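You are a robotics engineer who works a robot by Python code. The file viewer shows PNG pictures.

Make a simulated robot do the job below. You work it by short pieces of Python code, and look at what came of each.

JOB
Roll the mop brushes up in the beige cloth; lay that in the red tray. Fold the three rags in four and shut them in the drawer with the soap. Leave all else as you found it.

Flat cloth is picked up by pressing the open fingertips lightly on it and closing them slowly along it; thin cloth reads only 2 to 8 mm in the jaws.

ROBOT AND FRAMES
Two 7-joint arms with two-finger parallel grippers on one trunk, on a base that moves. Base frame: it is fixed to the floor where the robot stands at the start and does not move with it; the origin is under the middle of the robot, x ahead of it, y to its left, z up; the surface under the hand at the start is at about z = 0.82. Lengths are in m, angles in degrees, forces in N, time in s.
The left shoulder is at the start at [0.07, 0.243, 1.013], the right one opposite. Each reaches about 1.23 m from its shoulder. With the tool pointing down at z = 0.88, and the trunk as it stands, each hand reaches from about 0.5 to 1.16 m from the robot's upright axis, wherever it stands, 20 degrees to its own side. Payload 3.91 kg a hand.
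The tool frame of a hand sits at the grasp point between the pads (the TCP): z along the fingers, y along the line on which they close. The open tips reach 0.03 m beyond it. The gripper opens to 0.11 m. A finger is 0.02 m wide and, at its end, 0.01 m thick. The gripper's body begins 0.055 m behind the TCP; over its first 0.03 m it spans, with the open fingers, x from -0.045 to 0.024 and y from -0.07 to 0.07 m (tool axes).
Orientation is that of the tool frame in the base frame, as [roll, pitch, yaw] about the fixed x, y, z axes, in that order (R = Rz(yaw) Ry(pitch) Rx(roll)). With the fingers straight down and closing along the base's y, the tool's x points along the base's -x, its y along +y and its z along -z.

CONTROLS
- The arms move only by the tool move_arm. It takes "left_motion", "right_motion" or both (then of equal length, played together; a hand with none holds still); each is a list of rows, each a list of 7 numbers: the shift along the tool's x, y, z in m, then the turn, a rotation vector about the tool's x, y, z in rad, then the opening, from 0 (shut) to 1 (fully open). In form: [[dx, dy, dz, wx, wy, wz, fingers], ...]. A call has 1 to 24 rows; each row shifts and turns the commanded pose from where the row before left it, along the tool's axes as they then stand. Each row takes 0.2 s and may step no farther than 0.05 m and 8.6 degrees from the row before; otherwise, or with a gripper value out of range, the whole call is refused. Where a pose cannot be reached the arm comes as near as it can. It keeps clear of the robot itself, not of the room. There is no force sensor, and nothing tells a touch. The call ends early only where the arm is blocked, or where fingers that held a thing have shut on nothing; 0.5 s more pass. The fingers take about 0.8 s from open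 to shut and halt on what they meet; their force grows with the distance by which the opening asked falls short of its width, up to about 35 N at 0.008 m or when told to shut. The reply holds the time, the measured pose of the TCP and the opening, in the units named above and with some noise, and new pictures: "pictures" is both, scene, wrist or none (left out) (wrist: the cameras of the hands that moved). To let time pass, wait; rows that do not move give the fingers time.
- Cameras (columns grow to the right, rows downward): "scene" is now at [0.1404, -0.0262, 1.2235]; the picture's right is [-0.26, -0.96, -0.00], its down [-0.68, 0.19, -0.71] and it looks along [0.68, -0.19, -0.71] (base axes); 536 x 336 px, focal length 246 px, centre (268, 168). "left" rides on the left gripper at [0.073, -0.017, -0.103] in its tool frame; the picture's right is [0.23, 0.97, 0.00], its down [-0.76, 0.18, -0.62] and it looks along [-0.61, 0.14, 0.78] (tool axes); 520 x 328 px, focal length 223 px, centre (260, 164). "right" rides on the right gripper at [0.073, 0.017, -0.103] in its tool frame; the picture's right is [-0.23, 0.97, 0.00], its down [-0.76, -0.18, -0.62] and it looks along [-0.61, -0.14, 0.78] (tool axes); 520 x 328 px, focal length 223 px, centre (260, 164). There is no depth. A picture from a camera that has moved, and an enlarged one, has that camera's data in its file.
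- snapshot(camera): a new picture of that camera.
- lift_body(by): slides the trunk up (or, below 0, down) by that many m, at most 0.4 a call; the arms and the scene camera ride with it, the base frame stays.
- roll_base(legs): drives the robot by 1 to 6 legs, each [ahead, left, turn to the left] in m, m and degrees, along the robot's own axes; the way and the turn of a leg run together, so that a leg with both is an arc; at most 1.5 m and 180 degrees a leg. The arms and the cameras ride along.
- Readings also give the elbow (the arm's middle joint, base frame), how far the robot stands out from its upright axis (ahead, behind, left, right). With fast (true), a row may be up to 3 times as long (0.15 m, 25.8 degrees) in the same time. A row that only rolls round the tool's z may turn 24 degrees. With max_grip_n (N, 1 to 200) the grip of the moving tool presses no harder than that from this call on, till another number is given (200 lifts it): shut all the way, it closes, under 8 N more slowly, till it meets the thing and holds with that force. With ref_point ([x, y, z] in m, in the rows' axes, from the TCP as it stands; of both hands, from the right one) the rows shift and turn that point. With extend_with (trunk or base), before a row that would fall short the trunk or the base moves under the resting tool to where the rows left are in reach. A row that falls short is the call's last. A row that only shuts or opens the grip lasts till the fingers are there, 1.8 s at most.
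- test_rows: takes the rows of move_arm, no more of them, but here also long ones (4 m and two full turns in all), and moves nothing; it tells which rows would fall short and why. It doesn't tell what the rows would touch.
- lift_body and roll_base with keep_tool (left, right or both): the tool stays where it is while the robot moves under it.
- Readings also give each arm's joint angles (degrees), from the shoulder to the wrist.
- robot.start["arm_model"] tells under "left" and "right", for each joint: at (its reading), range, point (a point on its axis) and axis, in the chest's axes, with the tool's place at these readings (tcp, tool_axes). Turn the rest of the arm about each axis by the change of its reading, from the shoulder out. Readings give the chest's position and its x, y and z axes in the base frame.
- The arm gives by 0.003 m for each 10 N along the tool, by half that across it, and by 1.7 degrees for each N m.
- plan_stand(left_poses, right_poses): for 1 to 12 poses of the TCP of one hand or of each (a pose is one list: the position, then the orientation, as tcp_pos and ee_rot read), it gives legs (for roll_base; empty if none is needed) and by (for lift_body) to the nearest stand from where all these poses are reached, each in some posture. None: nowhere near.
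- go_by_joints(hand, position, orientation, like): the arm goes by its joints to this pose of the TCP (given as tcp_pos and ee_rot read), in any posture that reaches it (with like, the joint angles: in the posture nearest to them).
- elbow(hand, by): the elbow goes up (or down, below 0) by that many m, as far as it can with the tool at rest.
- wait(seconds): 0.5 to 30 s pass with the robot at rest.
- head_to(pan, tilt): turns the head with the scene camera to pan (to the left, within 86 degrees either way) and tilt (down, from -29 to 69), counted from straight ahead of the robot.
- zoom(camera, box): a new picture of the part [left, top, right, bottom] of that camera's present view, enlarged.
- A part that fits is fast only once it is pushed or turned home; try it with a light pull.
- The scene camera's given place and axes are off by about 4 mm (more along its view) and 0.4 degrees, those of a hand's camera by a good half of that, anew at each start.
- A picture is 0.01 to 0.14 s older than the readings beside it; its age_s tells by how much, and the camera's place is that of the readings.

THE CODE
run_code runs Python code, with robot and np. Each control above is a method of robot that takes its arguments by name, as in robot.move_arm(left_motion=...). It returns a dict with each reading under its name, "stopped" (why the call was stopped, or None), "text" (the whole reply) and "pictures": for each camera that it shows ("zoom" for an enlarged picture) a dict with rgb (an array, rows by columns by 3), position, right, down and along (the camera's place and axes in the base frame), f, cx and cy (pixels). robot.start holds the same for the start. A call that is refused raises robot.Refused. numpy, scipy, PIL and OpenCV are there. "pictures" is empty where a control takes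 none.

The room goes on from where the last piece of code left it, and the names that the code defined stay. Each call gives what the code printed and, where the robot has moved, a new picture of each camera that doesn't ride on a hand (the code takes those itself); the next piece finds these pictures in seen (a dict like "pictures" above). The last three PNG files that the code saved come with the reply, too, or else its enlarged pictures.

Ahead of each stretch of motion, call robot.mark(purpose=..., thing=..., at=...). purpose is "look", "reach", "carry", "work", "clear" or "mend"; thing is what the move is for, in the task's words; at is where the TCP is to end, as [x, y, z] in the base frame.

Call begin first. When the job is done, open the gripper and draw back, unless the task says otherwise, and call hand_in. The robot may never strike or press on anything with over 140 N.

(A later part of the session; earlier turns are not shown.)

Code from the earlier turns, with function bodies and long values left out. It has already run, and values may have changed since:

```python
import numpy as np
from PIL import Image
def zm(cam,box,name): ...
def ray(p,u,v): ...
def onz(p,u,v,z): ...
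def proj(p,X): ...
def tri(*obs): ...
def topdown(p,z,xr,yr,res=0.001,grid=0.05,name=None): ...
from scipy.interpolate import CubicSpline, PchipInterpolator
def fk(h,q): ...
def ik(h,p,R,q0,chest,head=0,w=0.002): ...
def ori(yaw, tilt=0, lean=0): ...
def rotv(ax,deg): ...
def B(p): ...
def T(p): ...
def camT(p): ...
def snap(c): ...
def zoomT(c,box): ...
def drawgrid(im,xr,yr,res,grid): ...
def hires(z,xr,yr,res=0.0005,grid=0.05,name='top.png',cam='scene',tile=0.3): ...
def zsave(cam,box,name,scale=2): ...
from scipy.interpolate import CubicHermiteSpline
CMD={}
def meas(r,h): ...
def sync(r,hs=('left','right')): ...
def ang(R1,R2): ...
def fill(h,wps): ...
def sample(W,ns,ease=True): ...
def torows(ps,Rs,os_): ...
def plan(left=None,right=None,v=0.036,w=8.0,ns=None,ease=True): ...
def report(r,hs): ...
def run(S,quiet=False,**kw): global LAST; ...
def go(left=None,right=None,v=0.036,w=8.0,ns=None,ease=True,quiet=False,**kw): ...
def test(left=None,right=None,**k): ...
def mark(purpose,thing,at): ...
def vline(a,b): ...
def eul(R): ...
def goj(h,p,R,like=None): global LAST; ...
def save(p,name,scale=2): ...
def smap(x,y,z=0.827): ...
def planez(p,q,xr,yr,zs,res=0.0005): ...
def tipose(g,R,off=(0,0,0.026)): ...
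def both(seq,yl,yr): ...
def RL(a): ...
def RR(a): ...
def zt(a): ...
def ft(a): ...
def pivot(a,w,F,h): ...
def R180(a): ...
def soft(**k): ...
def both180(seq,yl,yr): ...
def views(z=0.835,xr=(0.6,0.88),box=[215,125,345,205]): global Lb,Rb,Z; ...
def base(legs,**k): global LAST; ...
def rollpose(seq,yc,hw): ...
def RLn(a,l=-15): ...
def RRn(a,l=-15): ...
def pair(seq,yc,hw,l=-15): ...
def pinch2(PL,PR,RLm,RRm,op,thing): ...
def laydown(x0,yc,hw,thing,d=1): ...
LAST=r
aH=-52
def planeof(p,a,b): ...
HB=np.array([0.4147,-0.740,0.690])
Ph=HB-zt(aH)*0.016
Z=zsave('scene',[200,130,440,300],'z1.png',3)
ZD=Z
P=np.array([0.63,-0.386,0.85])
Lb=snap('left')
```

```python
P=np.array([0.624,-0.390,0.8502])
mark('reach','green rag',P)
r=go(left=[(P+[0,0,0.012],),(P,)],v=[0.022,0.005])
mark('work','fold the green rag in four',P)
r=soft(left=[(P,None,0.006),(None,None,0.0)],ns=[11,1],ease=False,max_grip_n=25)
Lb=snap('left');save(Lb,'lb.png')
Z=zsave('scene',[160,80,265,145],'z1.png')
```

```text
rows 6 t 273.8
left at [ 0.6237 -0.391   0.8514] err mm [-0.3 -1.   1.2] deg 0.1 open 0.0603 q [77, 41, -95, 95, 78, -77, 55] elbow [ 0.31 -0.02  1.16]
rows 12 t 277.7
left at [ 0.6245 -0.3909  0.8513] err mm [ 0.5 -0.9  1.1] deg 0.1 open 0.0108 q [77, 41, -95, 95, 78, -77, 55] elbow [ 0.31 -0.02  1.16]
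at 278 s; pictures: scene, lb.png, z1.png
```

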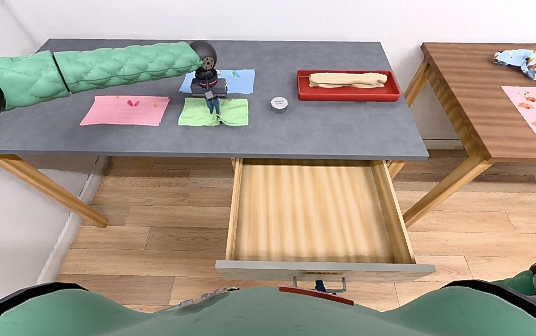

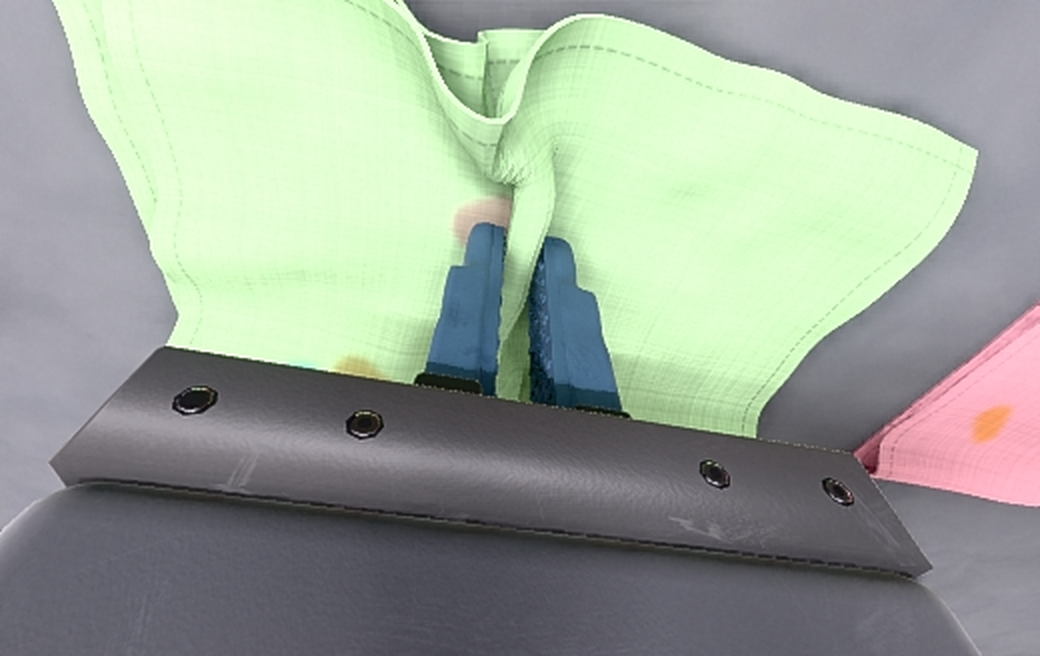

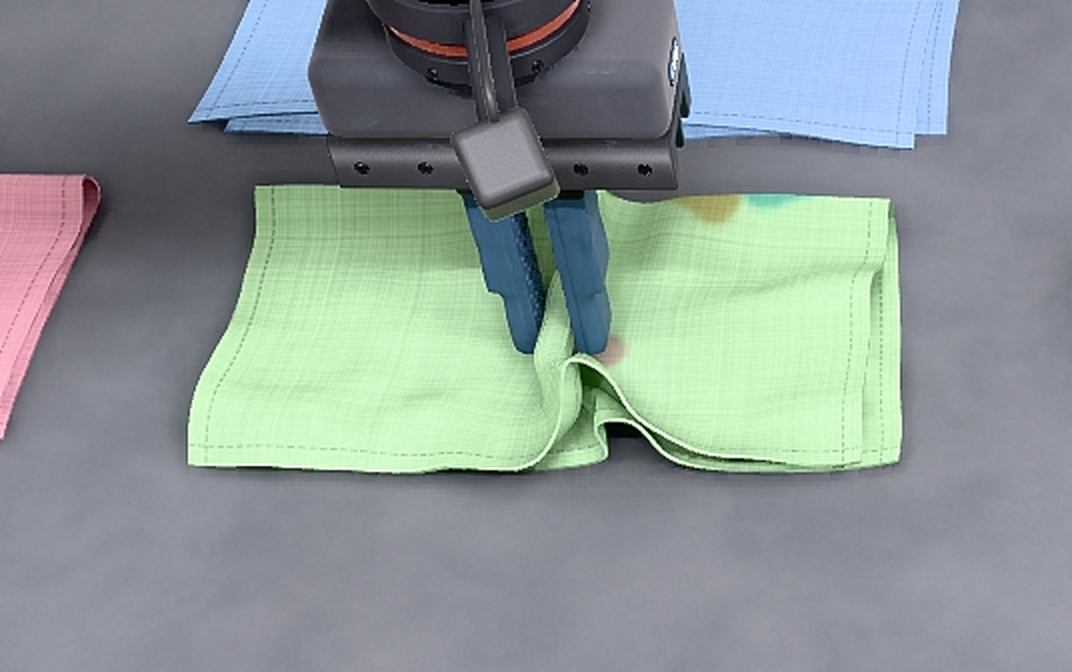

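```python
mark('work','fold the green rag in four',P+[0,0,0.15])
r=soft(left=[(P+[0,0,0.05],None,0.0),(P+[0,0,0.15],)],v=[0.014,0.022])
Lb=snap('left');save(Lb,'lb.png')
Z=zsave('scene',[160,55,265,135],'z1.png')
Rb=snap('right');save(Rb,'rb.png')
```

```text
rows 9 t 280.0
left at [ 0.6235 -0.3909  0.9999] err mm [-0.5 -0.9 -0.3] deg 0.2 open 0.0108 q [85, 43, -91, 100, 86, -86, 56] elbow [ 0.31 -0.    1.23]
at 280 s; pictures: scene, lb.png, z1.png, rb.png
```

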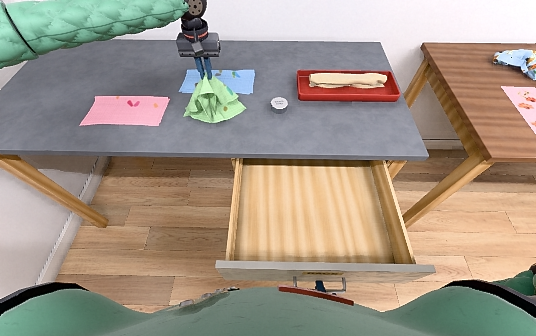

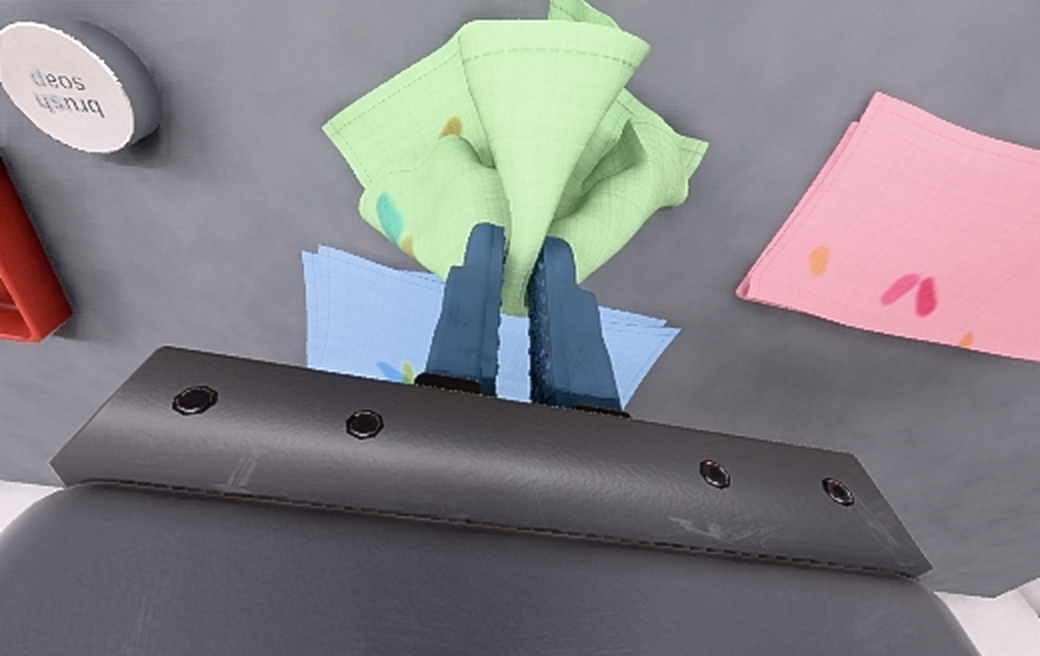

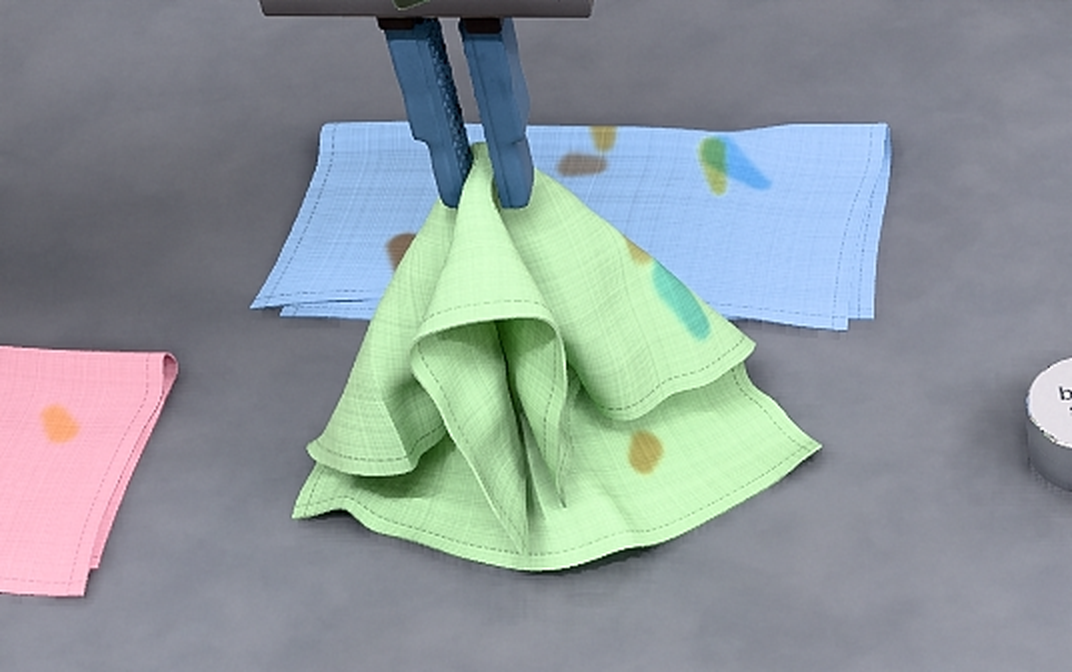

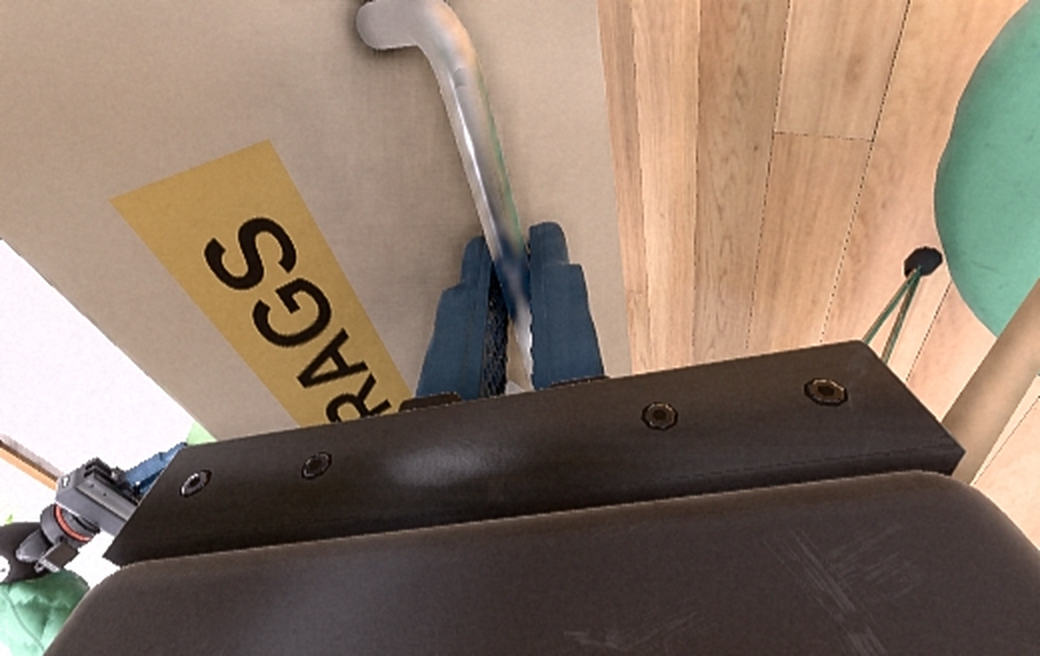

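```python
mark('mend','green rag',[0.655,-0.39,0.865])
r=soft(left=[([0.642,-0.39,0.93],),([0.655,-0.39,0.862],)],v=[0.022,0.018],quiet=True)
r=soft(left=[(None,None,0.05)],ns=[3],quiet=True,max_grip_n=200)
r=soft(left=[([0.657,-0.39,0.93],)],v=0.022)
Z=zsave('scene',[160,70,265,145],'z1.png')
Lb=snap('left');save(Lb,'lb.png')
# drawer measures
print('left wall top',tri((ZD,300/3,500/3),(ZD,300/3,500/3)) if False else '')
for z in (0.75,0.76,0.77): print(z,onz(ZD,322/3,195/3,z),onz(ZD,266/3,765/3,z),onz(ZD,1183/3,197/3,z),onz(ZD,1357/3,790/3,z))
for z in (0.615,0.625,0.635): print(z,onz(ZD,346/3,200/3,z),onz(ZD,296/3,768/3,z),onz(ZD,1105/3,220/3,z),onz(ZD,1250/3,788/3,z))
for z in (0.765,0.775,0.785): print(z,onz(ZD,190/3,772/3,z),onz(ZD,187/3,815/3,z),onz(ZD,1481/3,799/3,z),onz(ZD,1494/3,843/3,z))
```

```text
rows 4 t 285.5
left at [ 0.6569 -0.3908  0.9301] err mm [-0.1 -0.8  0.1] deg 0.3 open 0.0497 q [82, 40, -93, 93, 83, -82, 53] elbow [ 0.32 -0.02  1.2 ]
left wall top 
0.75 [ 0.4515 -0.4783  0.75  ] [ 0.1254 -0.479   0.75  ] [ 0.4593 -0.9893  0.75  ] [ 0.1229 -0.9879  0.75  ]
0.76 [ 0.4445 -0.4798  0.76  ] [ 0.123  -0.4805  0.76  ] [ 0.4522 -0.9837  0.76  ] [ 0.1205 -0.9822  0.76  ]
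0.77 [ 0.4376 -0.4814  0.77  ] [ 0.1207 -0.482   0.77  ] [ 0.4452 -0.978   0.77  ] [ 0.1182 -0.9766  0.77  ]
0.615 [ 0.5413 -0.4747  0.615 ] [ 0.1559 -0.4751  0.615 ] [ 0.534  -1.0063  0.615 ] [ 0.1543 -1.0049  0.615 ]
0.625 [ 0.5344 -0.4761  0.625 ] [ 0.1536 -0.4765  0.625 ] [ 0.5271 -1.0013  0.625 ] [ 0.1519 -1.      0.625 ]
0.635 [ 0.5275 -0.4774  0.635 ] [ 0.1512 -0.4778  0.635 ] [ 0.5203 -0.9964  0.635 ] [ 0.1496 -0.995   0.635 ]
0.765 [ 0.1182 -0.4468  0.765 ] [ 0.0995 -0.4479  0.765 ] [ 0.1164 -1.0346  0.765 ] [ 0.0977 -1.0337  0.765 ]
0.775 [ 0.1159 -0.4488  0.775 ] [ 0.0975 -0.4499  0.775 ] [ 0.1141 -1.0282  0.775 ] [ 0.0957 -1.0273  0.775 ]
0.785 [ 0.1136 -0.4508  0.785 ] [ 0.0955 -0.4519  0.785 ] [ 0.1119 -1.0218  0.785 ] [ 0.0936 -1.0209  0.785 ]
at 286 s; pictures: scene, z1.png, lb.png
```

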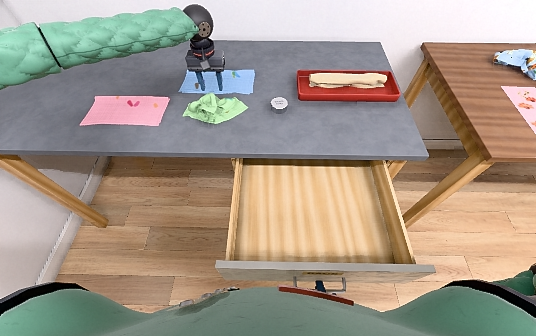

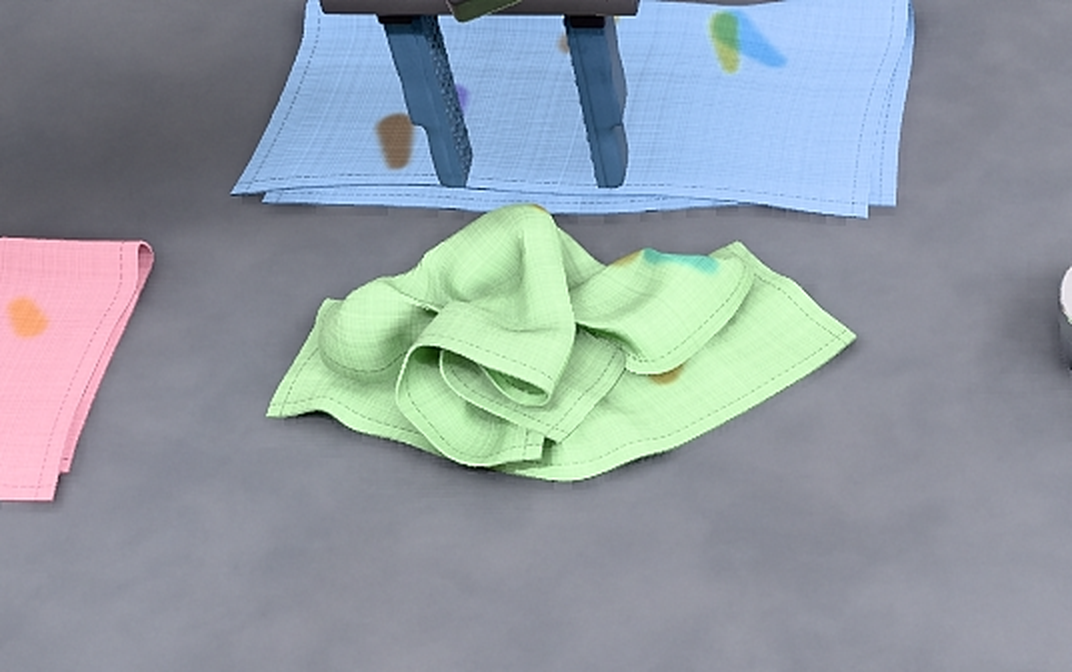

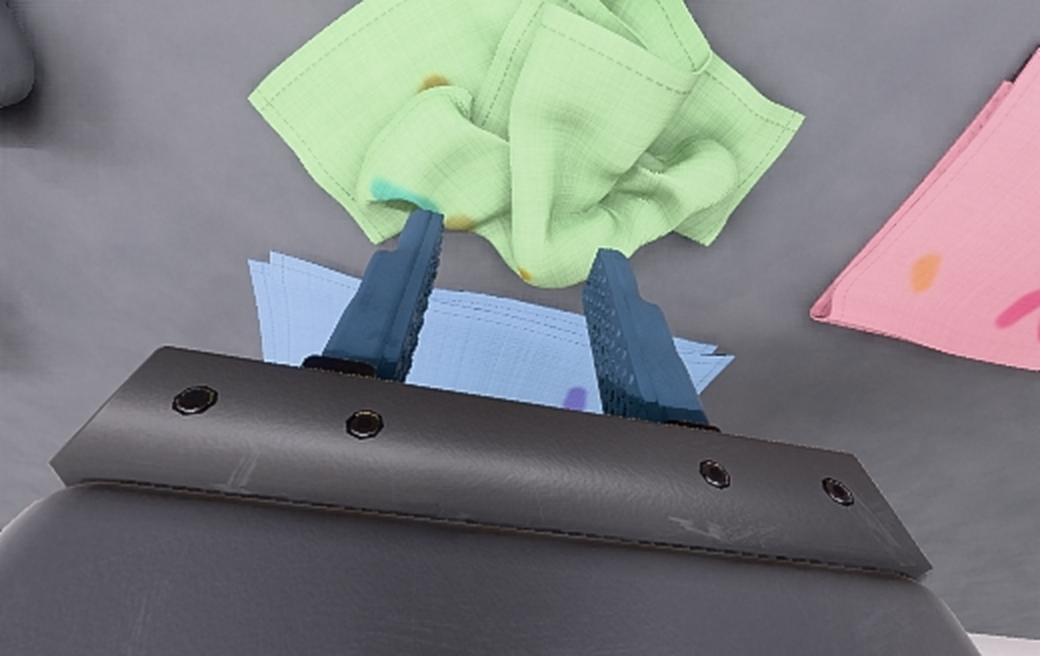

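```python
Pc=CMD['right'][0].copy()
def R0(l): return ori(0,0,l)
def R18(l): return ori(180,0,l)
YB=-0.384
R1=[(Pc-zt(aH)*0.035,None,0.028),([0.03,-0.715,0.80],RR(-58)),([0.09,-0.69,0.84],RR(-58)),([0.24,-0.66,0.875],RR(-48))]
R2=[([0.50,-0.54,0.955],rotv([0,1,0],-25)@ori(-135),0.04),([0.70,-0.40,0.945],R18(-15)),([0.735,YB,0.90],)]
L2=[([0.72,-0.26,0.96],ori(100),0.045),([0.85,-0.35,0.945],ori(15)),([0.868,YB,0.90],R0(0))]
test(right=R1+R2)
test(left=L2)
ch=T(LAST['chest position']);q=LAST['right_joint angles']
for w in fill('right',R1+R2)[1:]:
    q,e,el=ik('right',w[0],w[1],q,ch);print(q.round(0),round(e,3),el.round(2))
print(ik('left',[0.868,YB,0.85],R0(0),[80,20,-95,50,90,-80,-130],ch))
```

```text
30 rows; right hand would fall short: row 3, 4, 5, 6, 7, 8, 9, 10, 11, 12, 13, 14, 15, 16, 17, 18, 19, 21, 22, 23, 24 (row 3: joint 4 at its end (1 is at the shoulder); short by 0.016 m and 1.0 degrees; the last pose is in reach with the trunk moved by -0.25 m; with extend_with the robot looks for a place from which the rows are in reach)
23 rows; every row is in reach
[  20.   48. -116.  139.  -50. -101.   13.] 0.0 [ 0.01 -1.22  0.9 ]
[  27.   41. -124.  144.  -55. -115.    9.] 0.069 [ 0.08 -1.17  0.88]
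[  28.   38. -114.  144.  -52. -115.    2.] 0.289 [ 0.09 -1.14  0.87]
[  97.    3. -147.  144.   24.  -99.   69.] 0.177 [ 0.44 -0.84  1.31]
[  99.   21. -117.  116.   61.  -69.   59.] 0.0 [ 0.41 -0.99  1.34]
[  89.    4. -105.   73.   79.  -71.   73.] 0.0 [ 0.44 -0.84  1.25]
[  85.    0. -105.   63.   79.  -68.   68.] 0.0 [ 0.44 -0.8   1.22]
(array([  78.2757,   17.9338,  -95.2395,   41.9864,   89.0381,  -76.339 ,
       -155.3114]), np.float64(1.6915728203895557e-06), array([ 0.412 , -0.2151,  1.1586]))
at 286 s; pictures: scene
```

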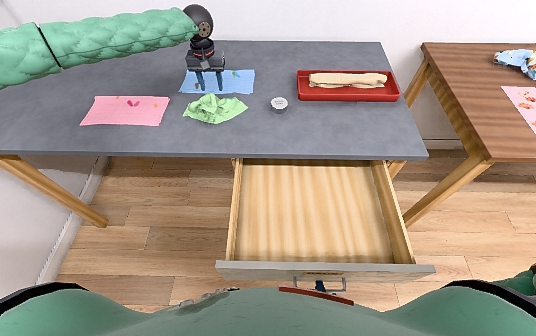

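```python
cands={'a':[(Pc-zt(aH)*0.035,None,0.028),([0.025,-0.66,0.745],RR(-25)),([0.04,-0.62,0.80],RR(-8)),([0.14,-0.60,0.835],RR(0)),([0.30,-0.58,0.90],RR(0))],
'b':[(Pc-zt(aH)*0.035,None,0.028),([0.025,-0.74,0.74],RR(-20)),([0.035,-0.72,0.775],RR(15)),([0.06,-0.70,0.82],RR(30)),([0.30,-0.62,0.90],RR(10))],
'c':[(Pc-zt(aH)*0.035,None,0.028),([0.025,-0.90,0.76],RR(-45)),([0.05,-1.02,0.82],RR(-35)),([0.25,-0.98,0.88],RR(-10)),([0.42,-0.80,0.93],RR(0))]}
for k,c in cands.items():
    print(k);test(right=c);q=LAST['right_joint angles']
    for w in fill('right',c)[1:]:
        q,e,el=ik('right',w[0],w[1],q,ch);print('  ',q.round(0),round(e,3),el.round(2))
```

```text
a
16 rows; right hand would fall short: row 5, 6, 7, 8, 9, 10, 11, 12, 13, 14, 15, 16 (row 5: joint 4 at its end (1 is at the shoulder); short by 0.011 m and 3.0 degrees; another posture of the arm reaches the last pose; with extend_with the robot looks for a place from which the rows are in reach)
   [  20.   48. -116.  139.  -50. -101.   13.] 0.0 [ 0.01 -1.22  0.9 ]
   [  46.   29. -128.  144.    1. -109.   33.] 0.017 [ 0.24 -1.07  0.91]
   [  95.  -16. -147.  144.   42.  -62.   83.] 0.217 [ 0.41 -0.66  1.29]
   [ 111.   -8. -146.  142.   49.  -39.   69.] 0.0 [ 0.4  -0.73  1.43]
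   [ 120.    3. -143.  130.   84.  -33.   25.] 0.0 [ 0.38 -0.84  1.51]
b
20 rows; right hand would fall short: row 4, 5, 6, 7, 8, 9, 10, 11, 12, 13, 14, 15, 16, 17, 18, 19, 20 (row 4: joint 4 at its end (1 is at the shoulder); short by 0.004 m and 8.0 degrees; another posture of the arm reaches the last pose; with extend_with the robot looks for a place from which the rows are in reach)
   [  20.   48. -116.  139.  -50. -101.   13.] 0.0 [ 0.01 -1.22  0.9 ]
   [  62.   26. -147.  144.    6.  -98.   50.] 0.273 [ 0.32 -1.05  1.01]
   [  85.   23. -147.  144.   51.  -52.   39.] 0.134 [ 0.4  -1.02  1.2 ]
   [  91.   26. -141.  143.   79.  -46.   17.] 0.0 [ 0.39 -1.05  1.25]
   [ 105.   24. -130.  129.   92.  -54.    6.] 0.0 [ 0.39 -1.02  1.38]
c
24 rows; right hand would fall short: row 5, 6, 7, 8, 9, 10, 11, 12, 13, 14, 15, 16, 17, 18, 19, 20, 21, 22, 23, 24 (row 5: joint 4 at its end (1 is at the shoulder); short by 0.042 m and 1.0 degrees; another posture of the arm reaches the last pose; with extend_with the robot looks for a place from which the rows are in reach)
   [  20.   48. -116.  139.  -50. -101.   13.] 0.0 [ 0.01 -1.22  0.9 ]
   [  49.   67. -147.  144.  -49.  -89.   30.] 0.125 [ 0.05 -1.32  1.1 ]
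   [  74.  112. -147.  144.  -29.  -34.    4.] 0.366 [-0.29 -1.34  1.29]
   [  95.   86. -129.  143.   53.  -66.  -26.] 0.0 [-0.04 -1.37  1.25]
   [  96.   52. -116.  125.   81.  -71.  -16.] 0.0 [ 0.25 -1.24  1.29]
at 286 s; pictures: scene
```

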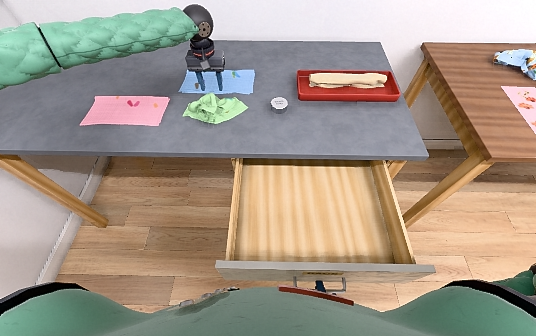

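```python
def lift(by,**k):
    global LAST
    r=robot.lift_body(by=by,**k);LAST=r;print(r['stopped'],T(r['chest position']));sync(r);return r
mark('clear','drawer handle',Pc-zt(aH)*0.035)
r=soft(right=[(None,None,0.028)],quiet=True)
r=soft(right=[(Pc-zt(aH)*0.03,)],v=0.012)
mark('reach','blue rag',[0.735,YB,0.90])
r=lift(0.14)
R1=[([0.16,-0.72,0.875],RR(-45)),([0.36,-0.64,0.93],rotv([0,1,0],-28)@ori(-115),0.04),([0.50,-0.55,1.06],rotv([0,1,0],-20)@ori(-140))]
L1=[([0.67,-0.36,1.075],ori(165)),([0.70,-0.30,1.08],ori(130)),([0.73,-0.27,1.085],ori(95),0.045)]
test(left=L1,right=R1)
```

```text
rows 3 t 288.1
right at [ 0.0231 -0.7403  0.7166] err mm [ 0.1 -0.3 -1.7] deg 0.3 open 0.0279 q [18, 49, -114, 138, -52, -101, 12] elbow [ 0.01 -1.22  0.9 ]
None [-0.1638 -0.5933  1.4032]
17 rows; every row is in reach
at 290 s; pictures: scene
```

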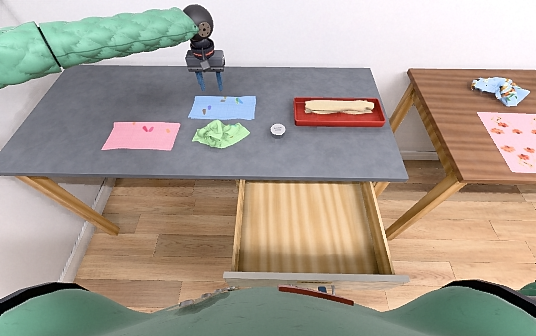

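```python
print(CMD['right'][0])
r=go(left=L1,right=R1,v=0.04)
r=lift(-0.14)
R2=[([0.66,-0.43,0.94],R18(-15)),([0.733,YB,0.905],)]
L2=[([0.85,-0.33,0.94],ori(25)),([0.868,YB,0.905],R0(0))]
r=go(left=L2,right=R2,v=0.035)
Lb=snap('left');Rb=snap('right')
a=topdown(Lb,0.824,(0.70,0.92),(-0.56,-0.20),0.0004,0.02);b=topdown(Rb,0.823,(0.70,0.92),(-0.56,-0.20),0.0004,0.02)
Image.fromarray(np.vstack([a,b])).save('t1.png')
```

```text
[ 0.0235 -0.7402  0.8555]
rows 16 t 294.7
left at [ 0.7303 -0.269   1.0853] err mm [0.3 1.  0.3] deg 0.3 open 0.0468 q [84, 43, -93, 81, 86, -82, -47] elbow [ 0.3  -0.    1.36]
right at [ 0.5    -0.5517  1.0611] err mm [ 0.  -1.7  1.1] deg 0.3 open 0.0398 q [46, 22, -60, 116, 34, -108, 29] elbow [ 0.29 -1.    1.06]
None [-0.1607 -0.5907  1.2631]
rows 13 t 300.2
left at [ 0.8671 -0.3843  0.9033] err mm [-0.9 -0.3 -1.7] deg 0.5 open 0.0468 q [82, 21, -94, 50, 88, -80, -152] elbow [ 0.4  -0.18  1.19]
right at [ 0.7336 -0.3839  0.9052] err mm [0.6 0.1 0.2] deg 0.2 open 0.0398 q [57, -3, -54, 68, 31, -96, 52] elbow [ 0.36 -0.77  0.99]
at 300 s; pictures: scene, t1.png
```

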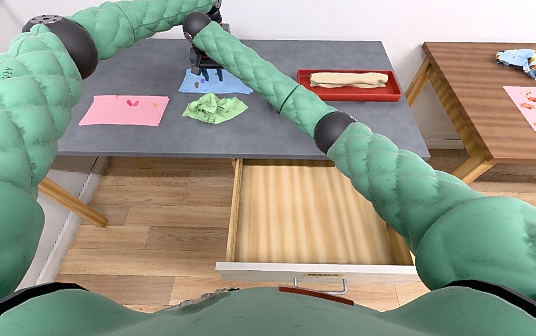

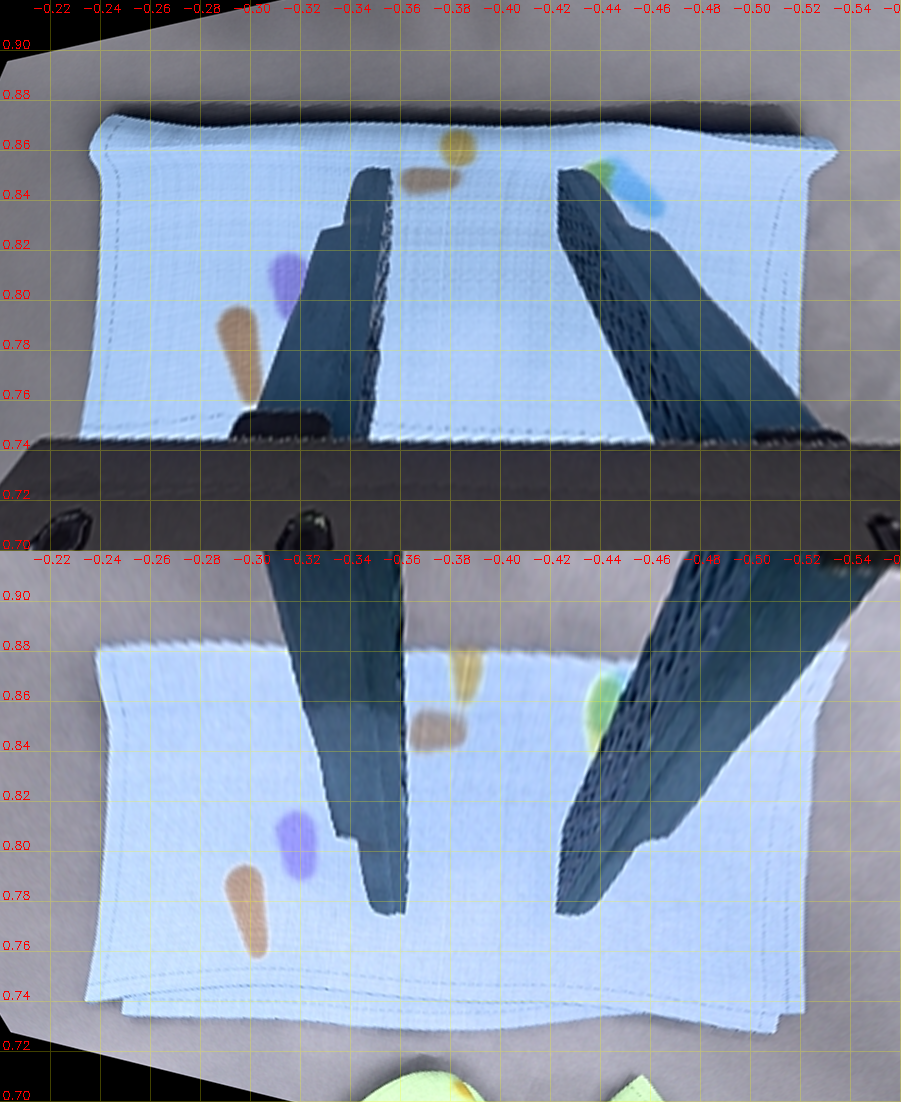

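```python
mark('reach','blue rag',[0.728,-0.385,0.85])
r=robot.elbow(hand='right',by=0.2);LAST=r;report(r,['right'])
sync(r)
PL=np.array([0.864,-0.389,0.8497]);PR=np.array([0.728,-0.385,0.8497])
r=go(left=[(PL+[0,0,0.01],R0(0),0.04),(PL,)],right=[(PR+[0,0,0.01],R18(-25),0.04),(PR,)],v=[0.016,0.005])
Lb=snap('left');save(Lb,'lb.png');Rb=snap('right');save(Rb,'rb.png')
```

```text
right at [ 0.7332 -0.3836  0.9049] err mm [ 0.2  0.4 -0.1] deg 0.3 open 0.0398 q [83, 3, -99, 68, 72, -73, 70] elbow [ 0.44 -0.82  1.2 ]
rows 5 t 303.5
left at [ 0.8635 -0.3892  0.8514] err mm [-0.5 -0.2  1.7] deg 0.2 open 0.0386 q [79, 19, -93, 47, 87, -77, -152] elbow [ 0.4  -0.2   1.16]
right at [ 0.7278 -0.3855  0.8528] err mm [-0.2 -0.5  3.1] deg 0.4 open 0.0398 q [81, 4, -103, 71, 60, -67, 79] elbow [ 0.44 -0.82  1.17]
at 304 s; pictures: scene, lb.png, rb.png
```

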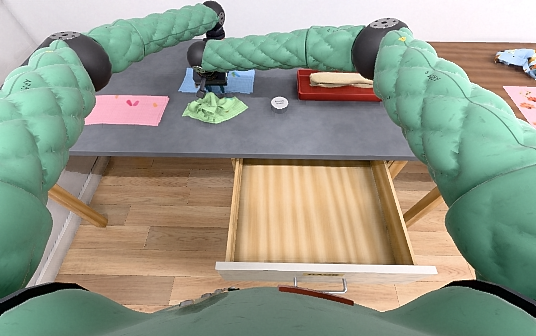

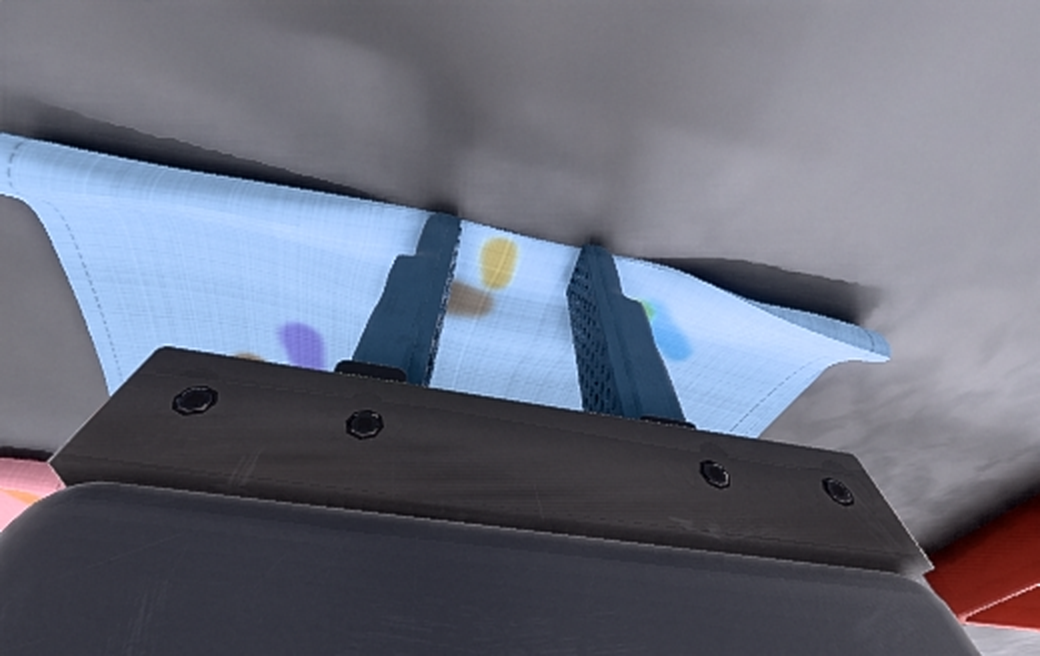

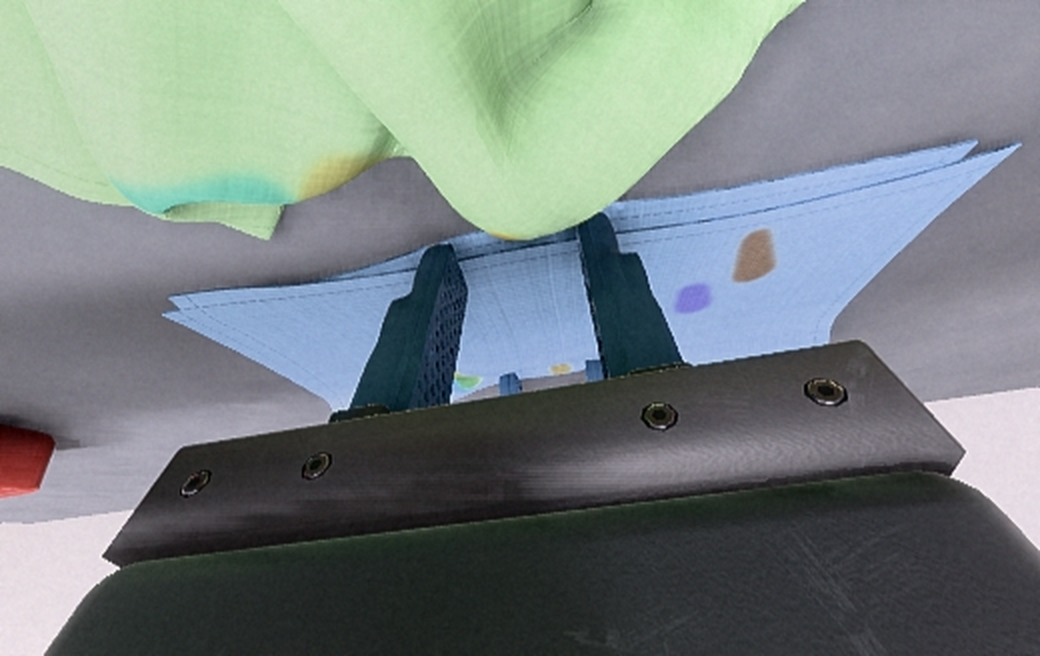

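```python
mark('work','fold the blue rag in four',PR+[0,0,0.04])
r=soft(left=[(PL,None,0.005),(None,None,0.0)],right=[(PR+[0,0,0.001],None,0.005),(None,None,0.0)],ns=[8,1],ease=False,max_grip_n=25)
Rb=snap('right');save(Rb,'ra.png')
r=soft(left=[(PL+[0,0,0.045],None,0.0)],right=[(PR+[0,0,0.0455],None,0.0)],v=0.012)
Lb=snap('left');save(Lb,'lb.png');Rb=snap('right');save(Rb,'rb.png')
```

```text
rows 9 t 308.0
left at [ 0.8638 -0.3895  0.8515] err mm [-0.2 -0.5  1.8] deg 0.5 open 0.0017 q [79, 19, -93, 47, 87, -78, -152] elbow [ 0.4  -0.2   1.16]
right at [ 0.7285 -0.3854  0.8528] err mm [ 0.5 -0.4  2.1] deg 0.4 open 0.0035 q [81, 4, -103, 71, 60, -67, 79] elbow [ 0.44 -0.82  1.17]
rows 4 t 310.0
left at [ 0.8637 -0.3897  0.8955] err mm [-0.3 -0.7  0.8] deg 0.5 open 0.0017 q [82, 21, -94, 50, 88, -80, -151] elbow [ 0.4  -0.19  1.19]
right at [ 0.7283 -0.3851  0.895 ] err mm [ 0.3 -0.1 -0.2] deg 0.2 open 0.0034 q [84, 4, -102, 73, 62, -69, 78] elbow [ 0.44 -0.83  1.2 ]
at 310 s; pictures: scene, ra.png, lb.png, rb.png
```

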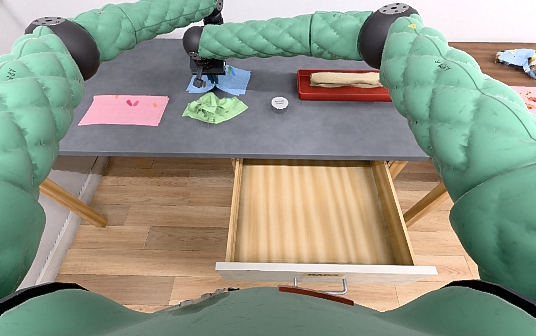

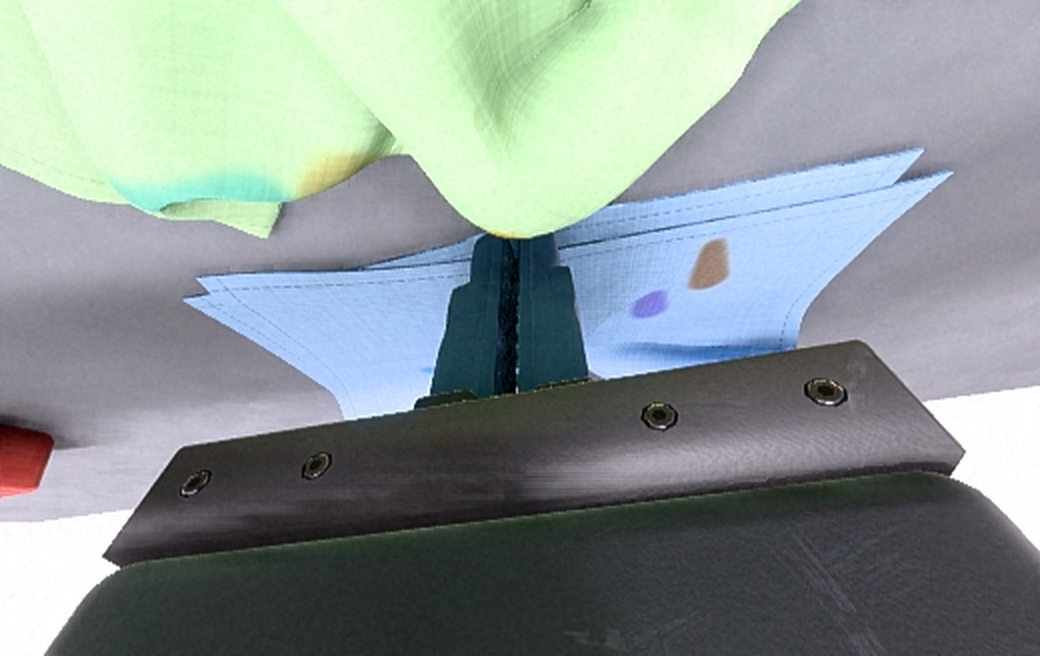

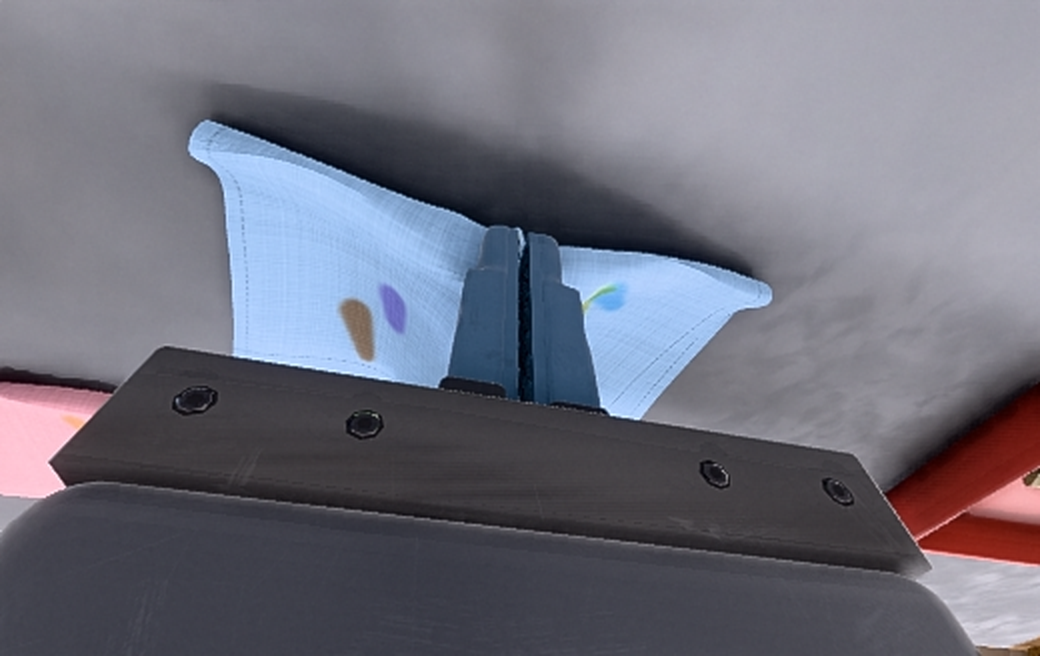

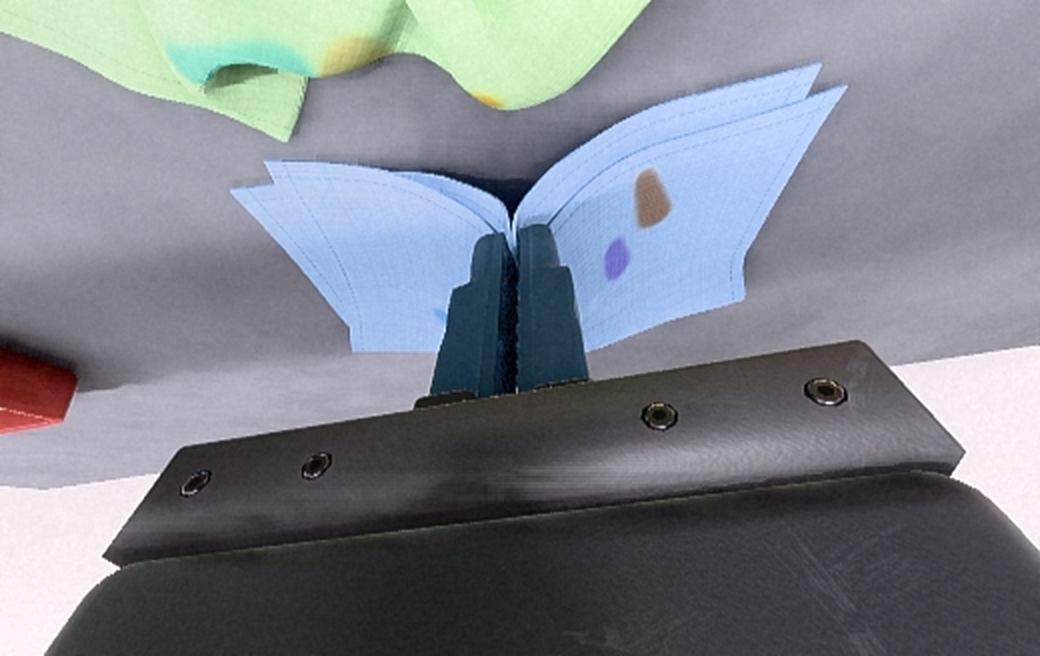

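```python
GO=np.array([0.0035,0,0.025])
def duo(seq,hw,ll,lr):
    # seq: centre of the held fold, heading (0: left hand far, 90: left hand left), tilt about the fold
    L=[];Rr=[]
    for s in seq:
        c,psi,a=s[:3];l1,l2=(s[3] if len(s)>3 else (ll,lr))
        M=rotv([0,0,1],psi)@rotv([1,0,0],a)
        R1=M@ori(0,0,l1);R2=M@ori(180,0,l2)
        L.append((np.array(c)+M@[hw,0,0]-R1@GO,R1));Rr.append((np.array(c)-M@[hw,0,0]-R2@GO,R2))
    return L,Rr
def gripstate():
    gl=CMD['left'][0]+CMD['left'][1]@GO;gr=CMD['right'][0]+CMD['right'][1]@GO
    return (gl+gr)/2,np.linalg.norm(gl-gr)/2,np.degrees(np.arctan2(*(gl-gr)[[1,0]]))
c,hw,psi=gripstate();print(c,hw,psi)
YD=-0.655
seq=[([c[0]-0.005,c[1],0.95],0,0),([0.77,-0.41,1.015],12,0),([0.62,-0.54,1.02],55,-6),([0.45,-0.64,1.0],85,-16),([0.405,YD,0.90],90,-24),([0.405,YD,0.81],90,-28)]
L,Rr=duo(seq,hw+0.0005,0,-25)
print(L[-1][1][:,2],Rr[-1][1][:,2])
mark('carry','blue rag to the drawer',L[-1][0])
test(left=L,right=Rr,v=0.03,w=6)
```

```text
[ 0.8014 -0.387   0.8704] 0.06608709667969888 -1.7343045910190742
[ 0.4695 -0.     -0.8829] [ 0.4255  0.4226 -0.8002]
30 rows; every row is in reach
at 310 s; pictures: scene
```

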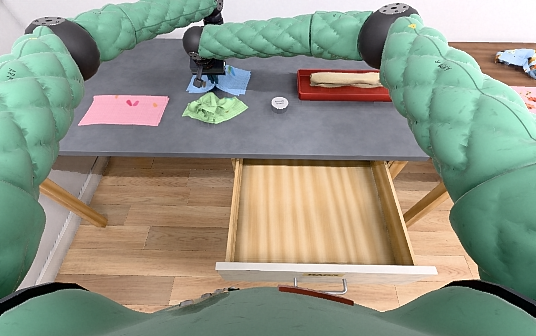

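```python
DUO={}
def duogo(seq,v=0.03,w=6.0,check=False,**kw):
    # seq items: (centre, heading, tilt[, (lean_l,lean_r)[, halfwidth]])
    K=[DUO['s']]
    for s in seq:
        l=s[3] if len(s)>3 and s[3] is not None else K[-1][5:7];h=s[4] if len(s)>4 else K[-1][7]
        K.append(np.r_[s[0],s[1],s[2],l,h])
    K=np.array(K);vs=np.broadcast_to(v,(len(seq),))
    n=[int(max(1,np.ceil(max(np.linalg.norm(K[i+1,:3]-K[i,:3])/vs[i],np.linalg.norm(K[i+1,3:7]-K[i,3:7])/w)))) for i in range(len(seq))]
    while True:
        t=np.r_[0,np.cumsum(n)].astype(float)
        d=PchipInterpolator(t,K).derivative()(t) if len(K)>2 else np.repeat((K[1:]-K[:1])/t[-1],2,0)
        d[0]=(K[1]-K[0])/n[0]*0.5;d[-1]=(K[-1]-K[-2])/n[-1]*0.3
        X=CubicHermiteSpline(t,K,d)(np.arange(t[-1]+1))
        S={'left':[[],[],[]],'right':[[],[],[]]}
        for i,x in enumerate(X):
            L,Rr=duo([(x[:3],x[3],x[4])],x[7],x[5],x[6])
            for h,wp in (('left',L[0]),('right',Rr[0])):
                S[h][0].append(wp[0] if i else CMD[h][0]);S[h][1].append(wp[1] if i else CMD[h][1]);S[h][2].append(CMD[h][2])
        S={h:tuple(np.array(a) for a in s) for h,s in S.items()}
        rows=np.array([torows(*s) for s in S.values()])
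        bad=np.maximum(np.linalg.norm(rows[...,:3],axis=-1)/0.0495,np.linalg.norm(rows[...,3:6],axis=-1)/np.radians(8.5)).max(0)
        if bad.max()<1: break
        n[int(np.searchsorted(np.cumsum(n),bad.argmax(),side='right'))]+=1
    if check:
        N=len(X)-1;idx=np.unique(np.linspace(0,N,min(N,24)+1).round().astype(int))
        print(N,robot.test_rows(**{h+'_motion':torows(s[0][idx],s[1][idx],s[2][idx]) for h,s in S.items()})['text']);return
    r=run(S,**kw);DUO['s']=K[-1];return r
DUO['s']=np.r_[c,psi,0,0,-25,hw]
r=duogo(seq,v=[0.022,0.03,0.034,0.034,0.028,0.022])
Lb=snap('left');save(Lb,'lb.png');Rb=snap('right');save(Rb,'rb.png')
Z=zsave('scene',[200,130,440,280],'z1.png',2)
```

```text
rows 30 t 318.6
left at [ 0.3932 -0.5934  0.8334] err mm [-0.  -0.9  1.3] deg 0.4 open 0.0015 q [75, 29, -108, 126, 36, -85, 15] elbow [ 0.36 -0.11  1.13]
right at [ 0.3945 -0.7301  0.832 ] err mm [ 0.9 -1.6  0.7] deg 0.3 open 0.0034 q [73, 58, -109, 132, 29, -46, 2] elbow [ 0.21 -1.27  1.16]
at 319 s; pictures: scene, lb.png, rb.png, z1.png
```

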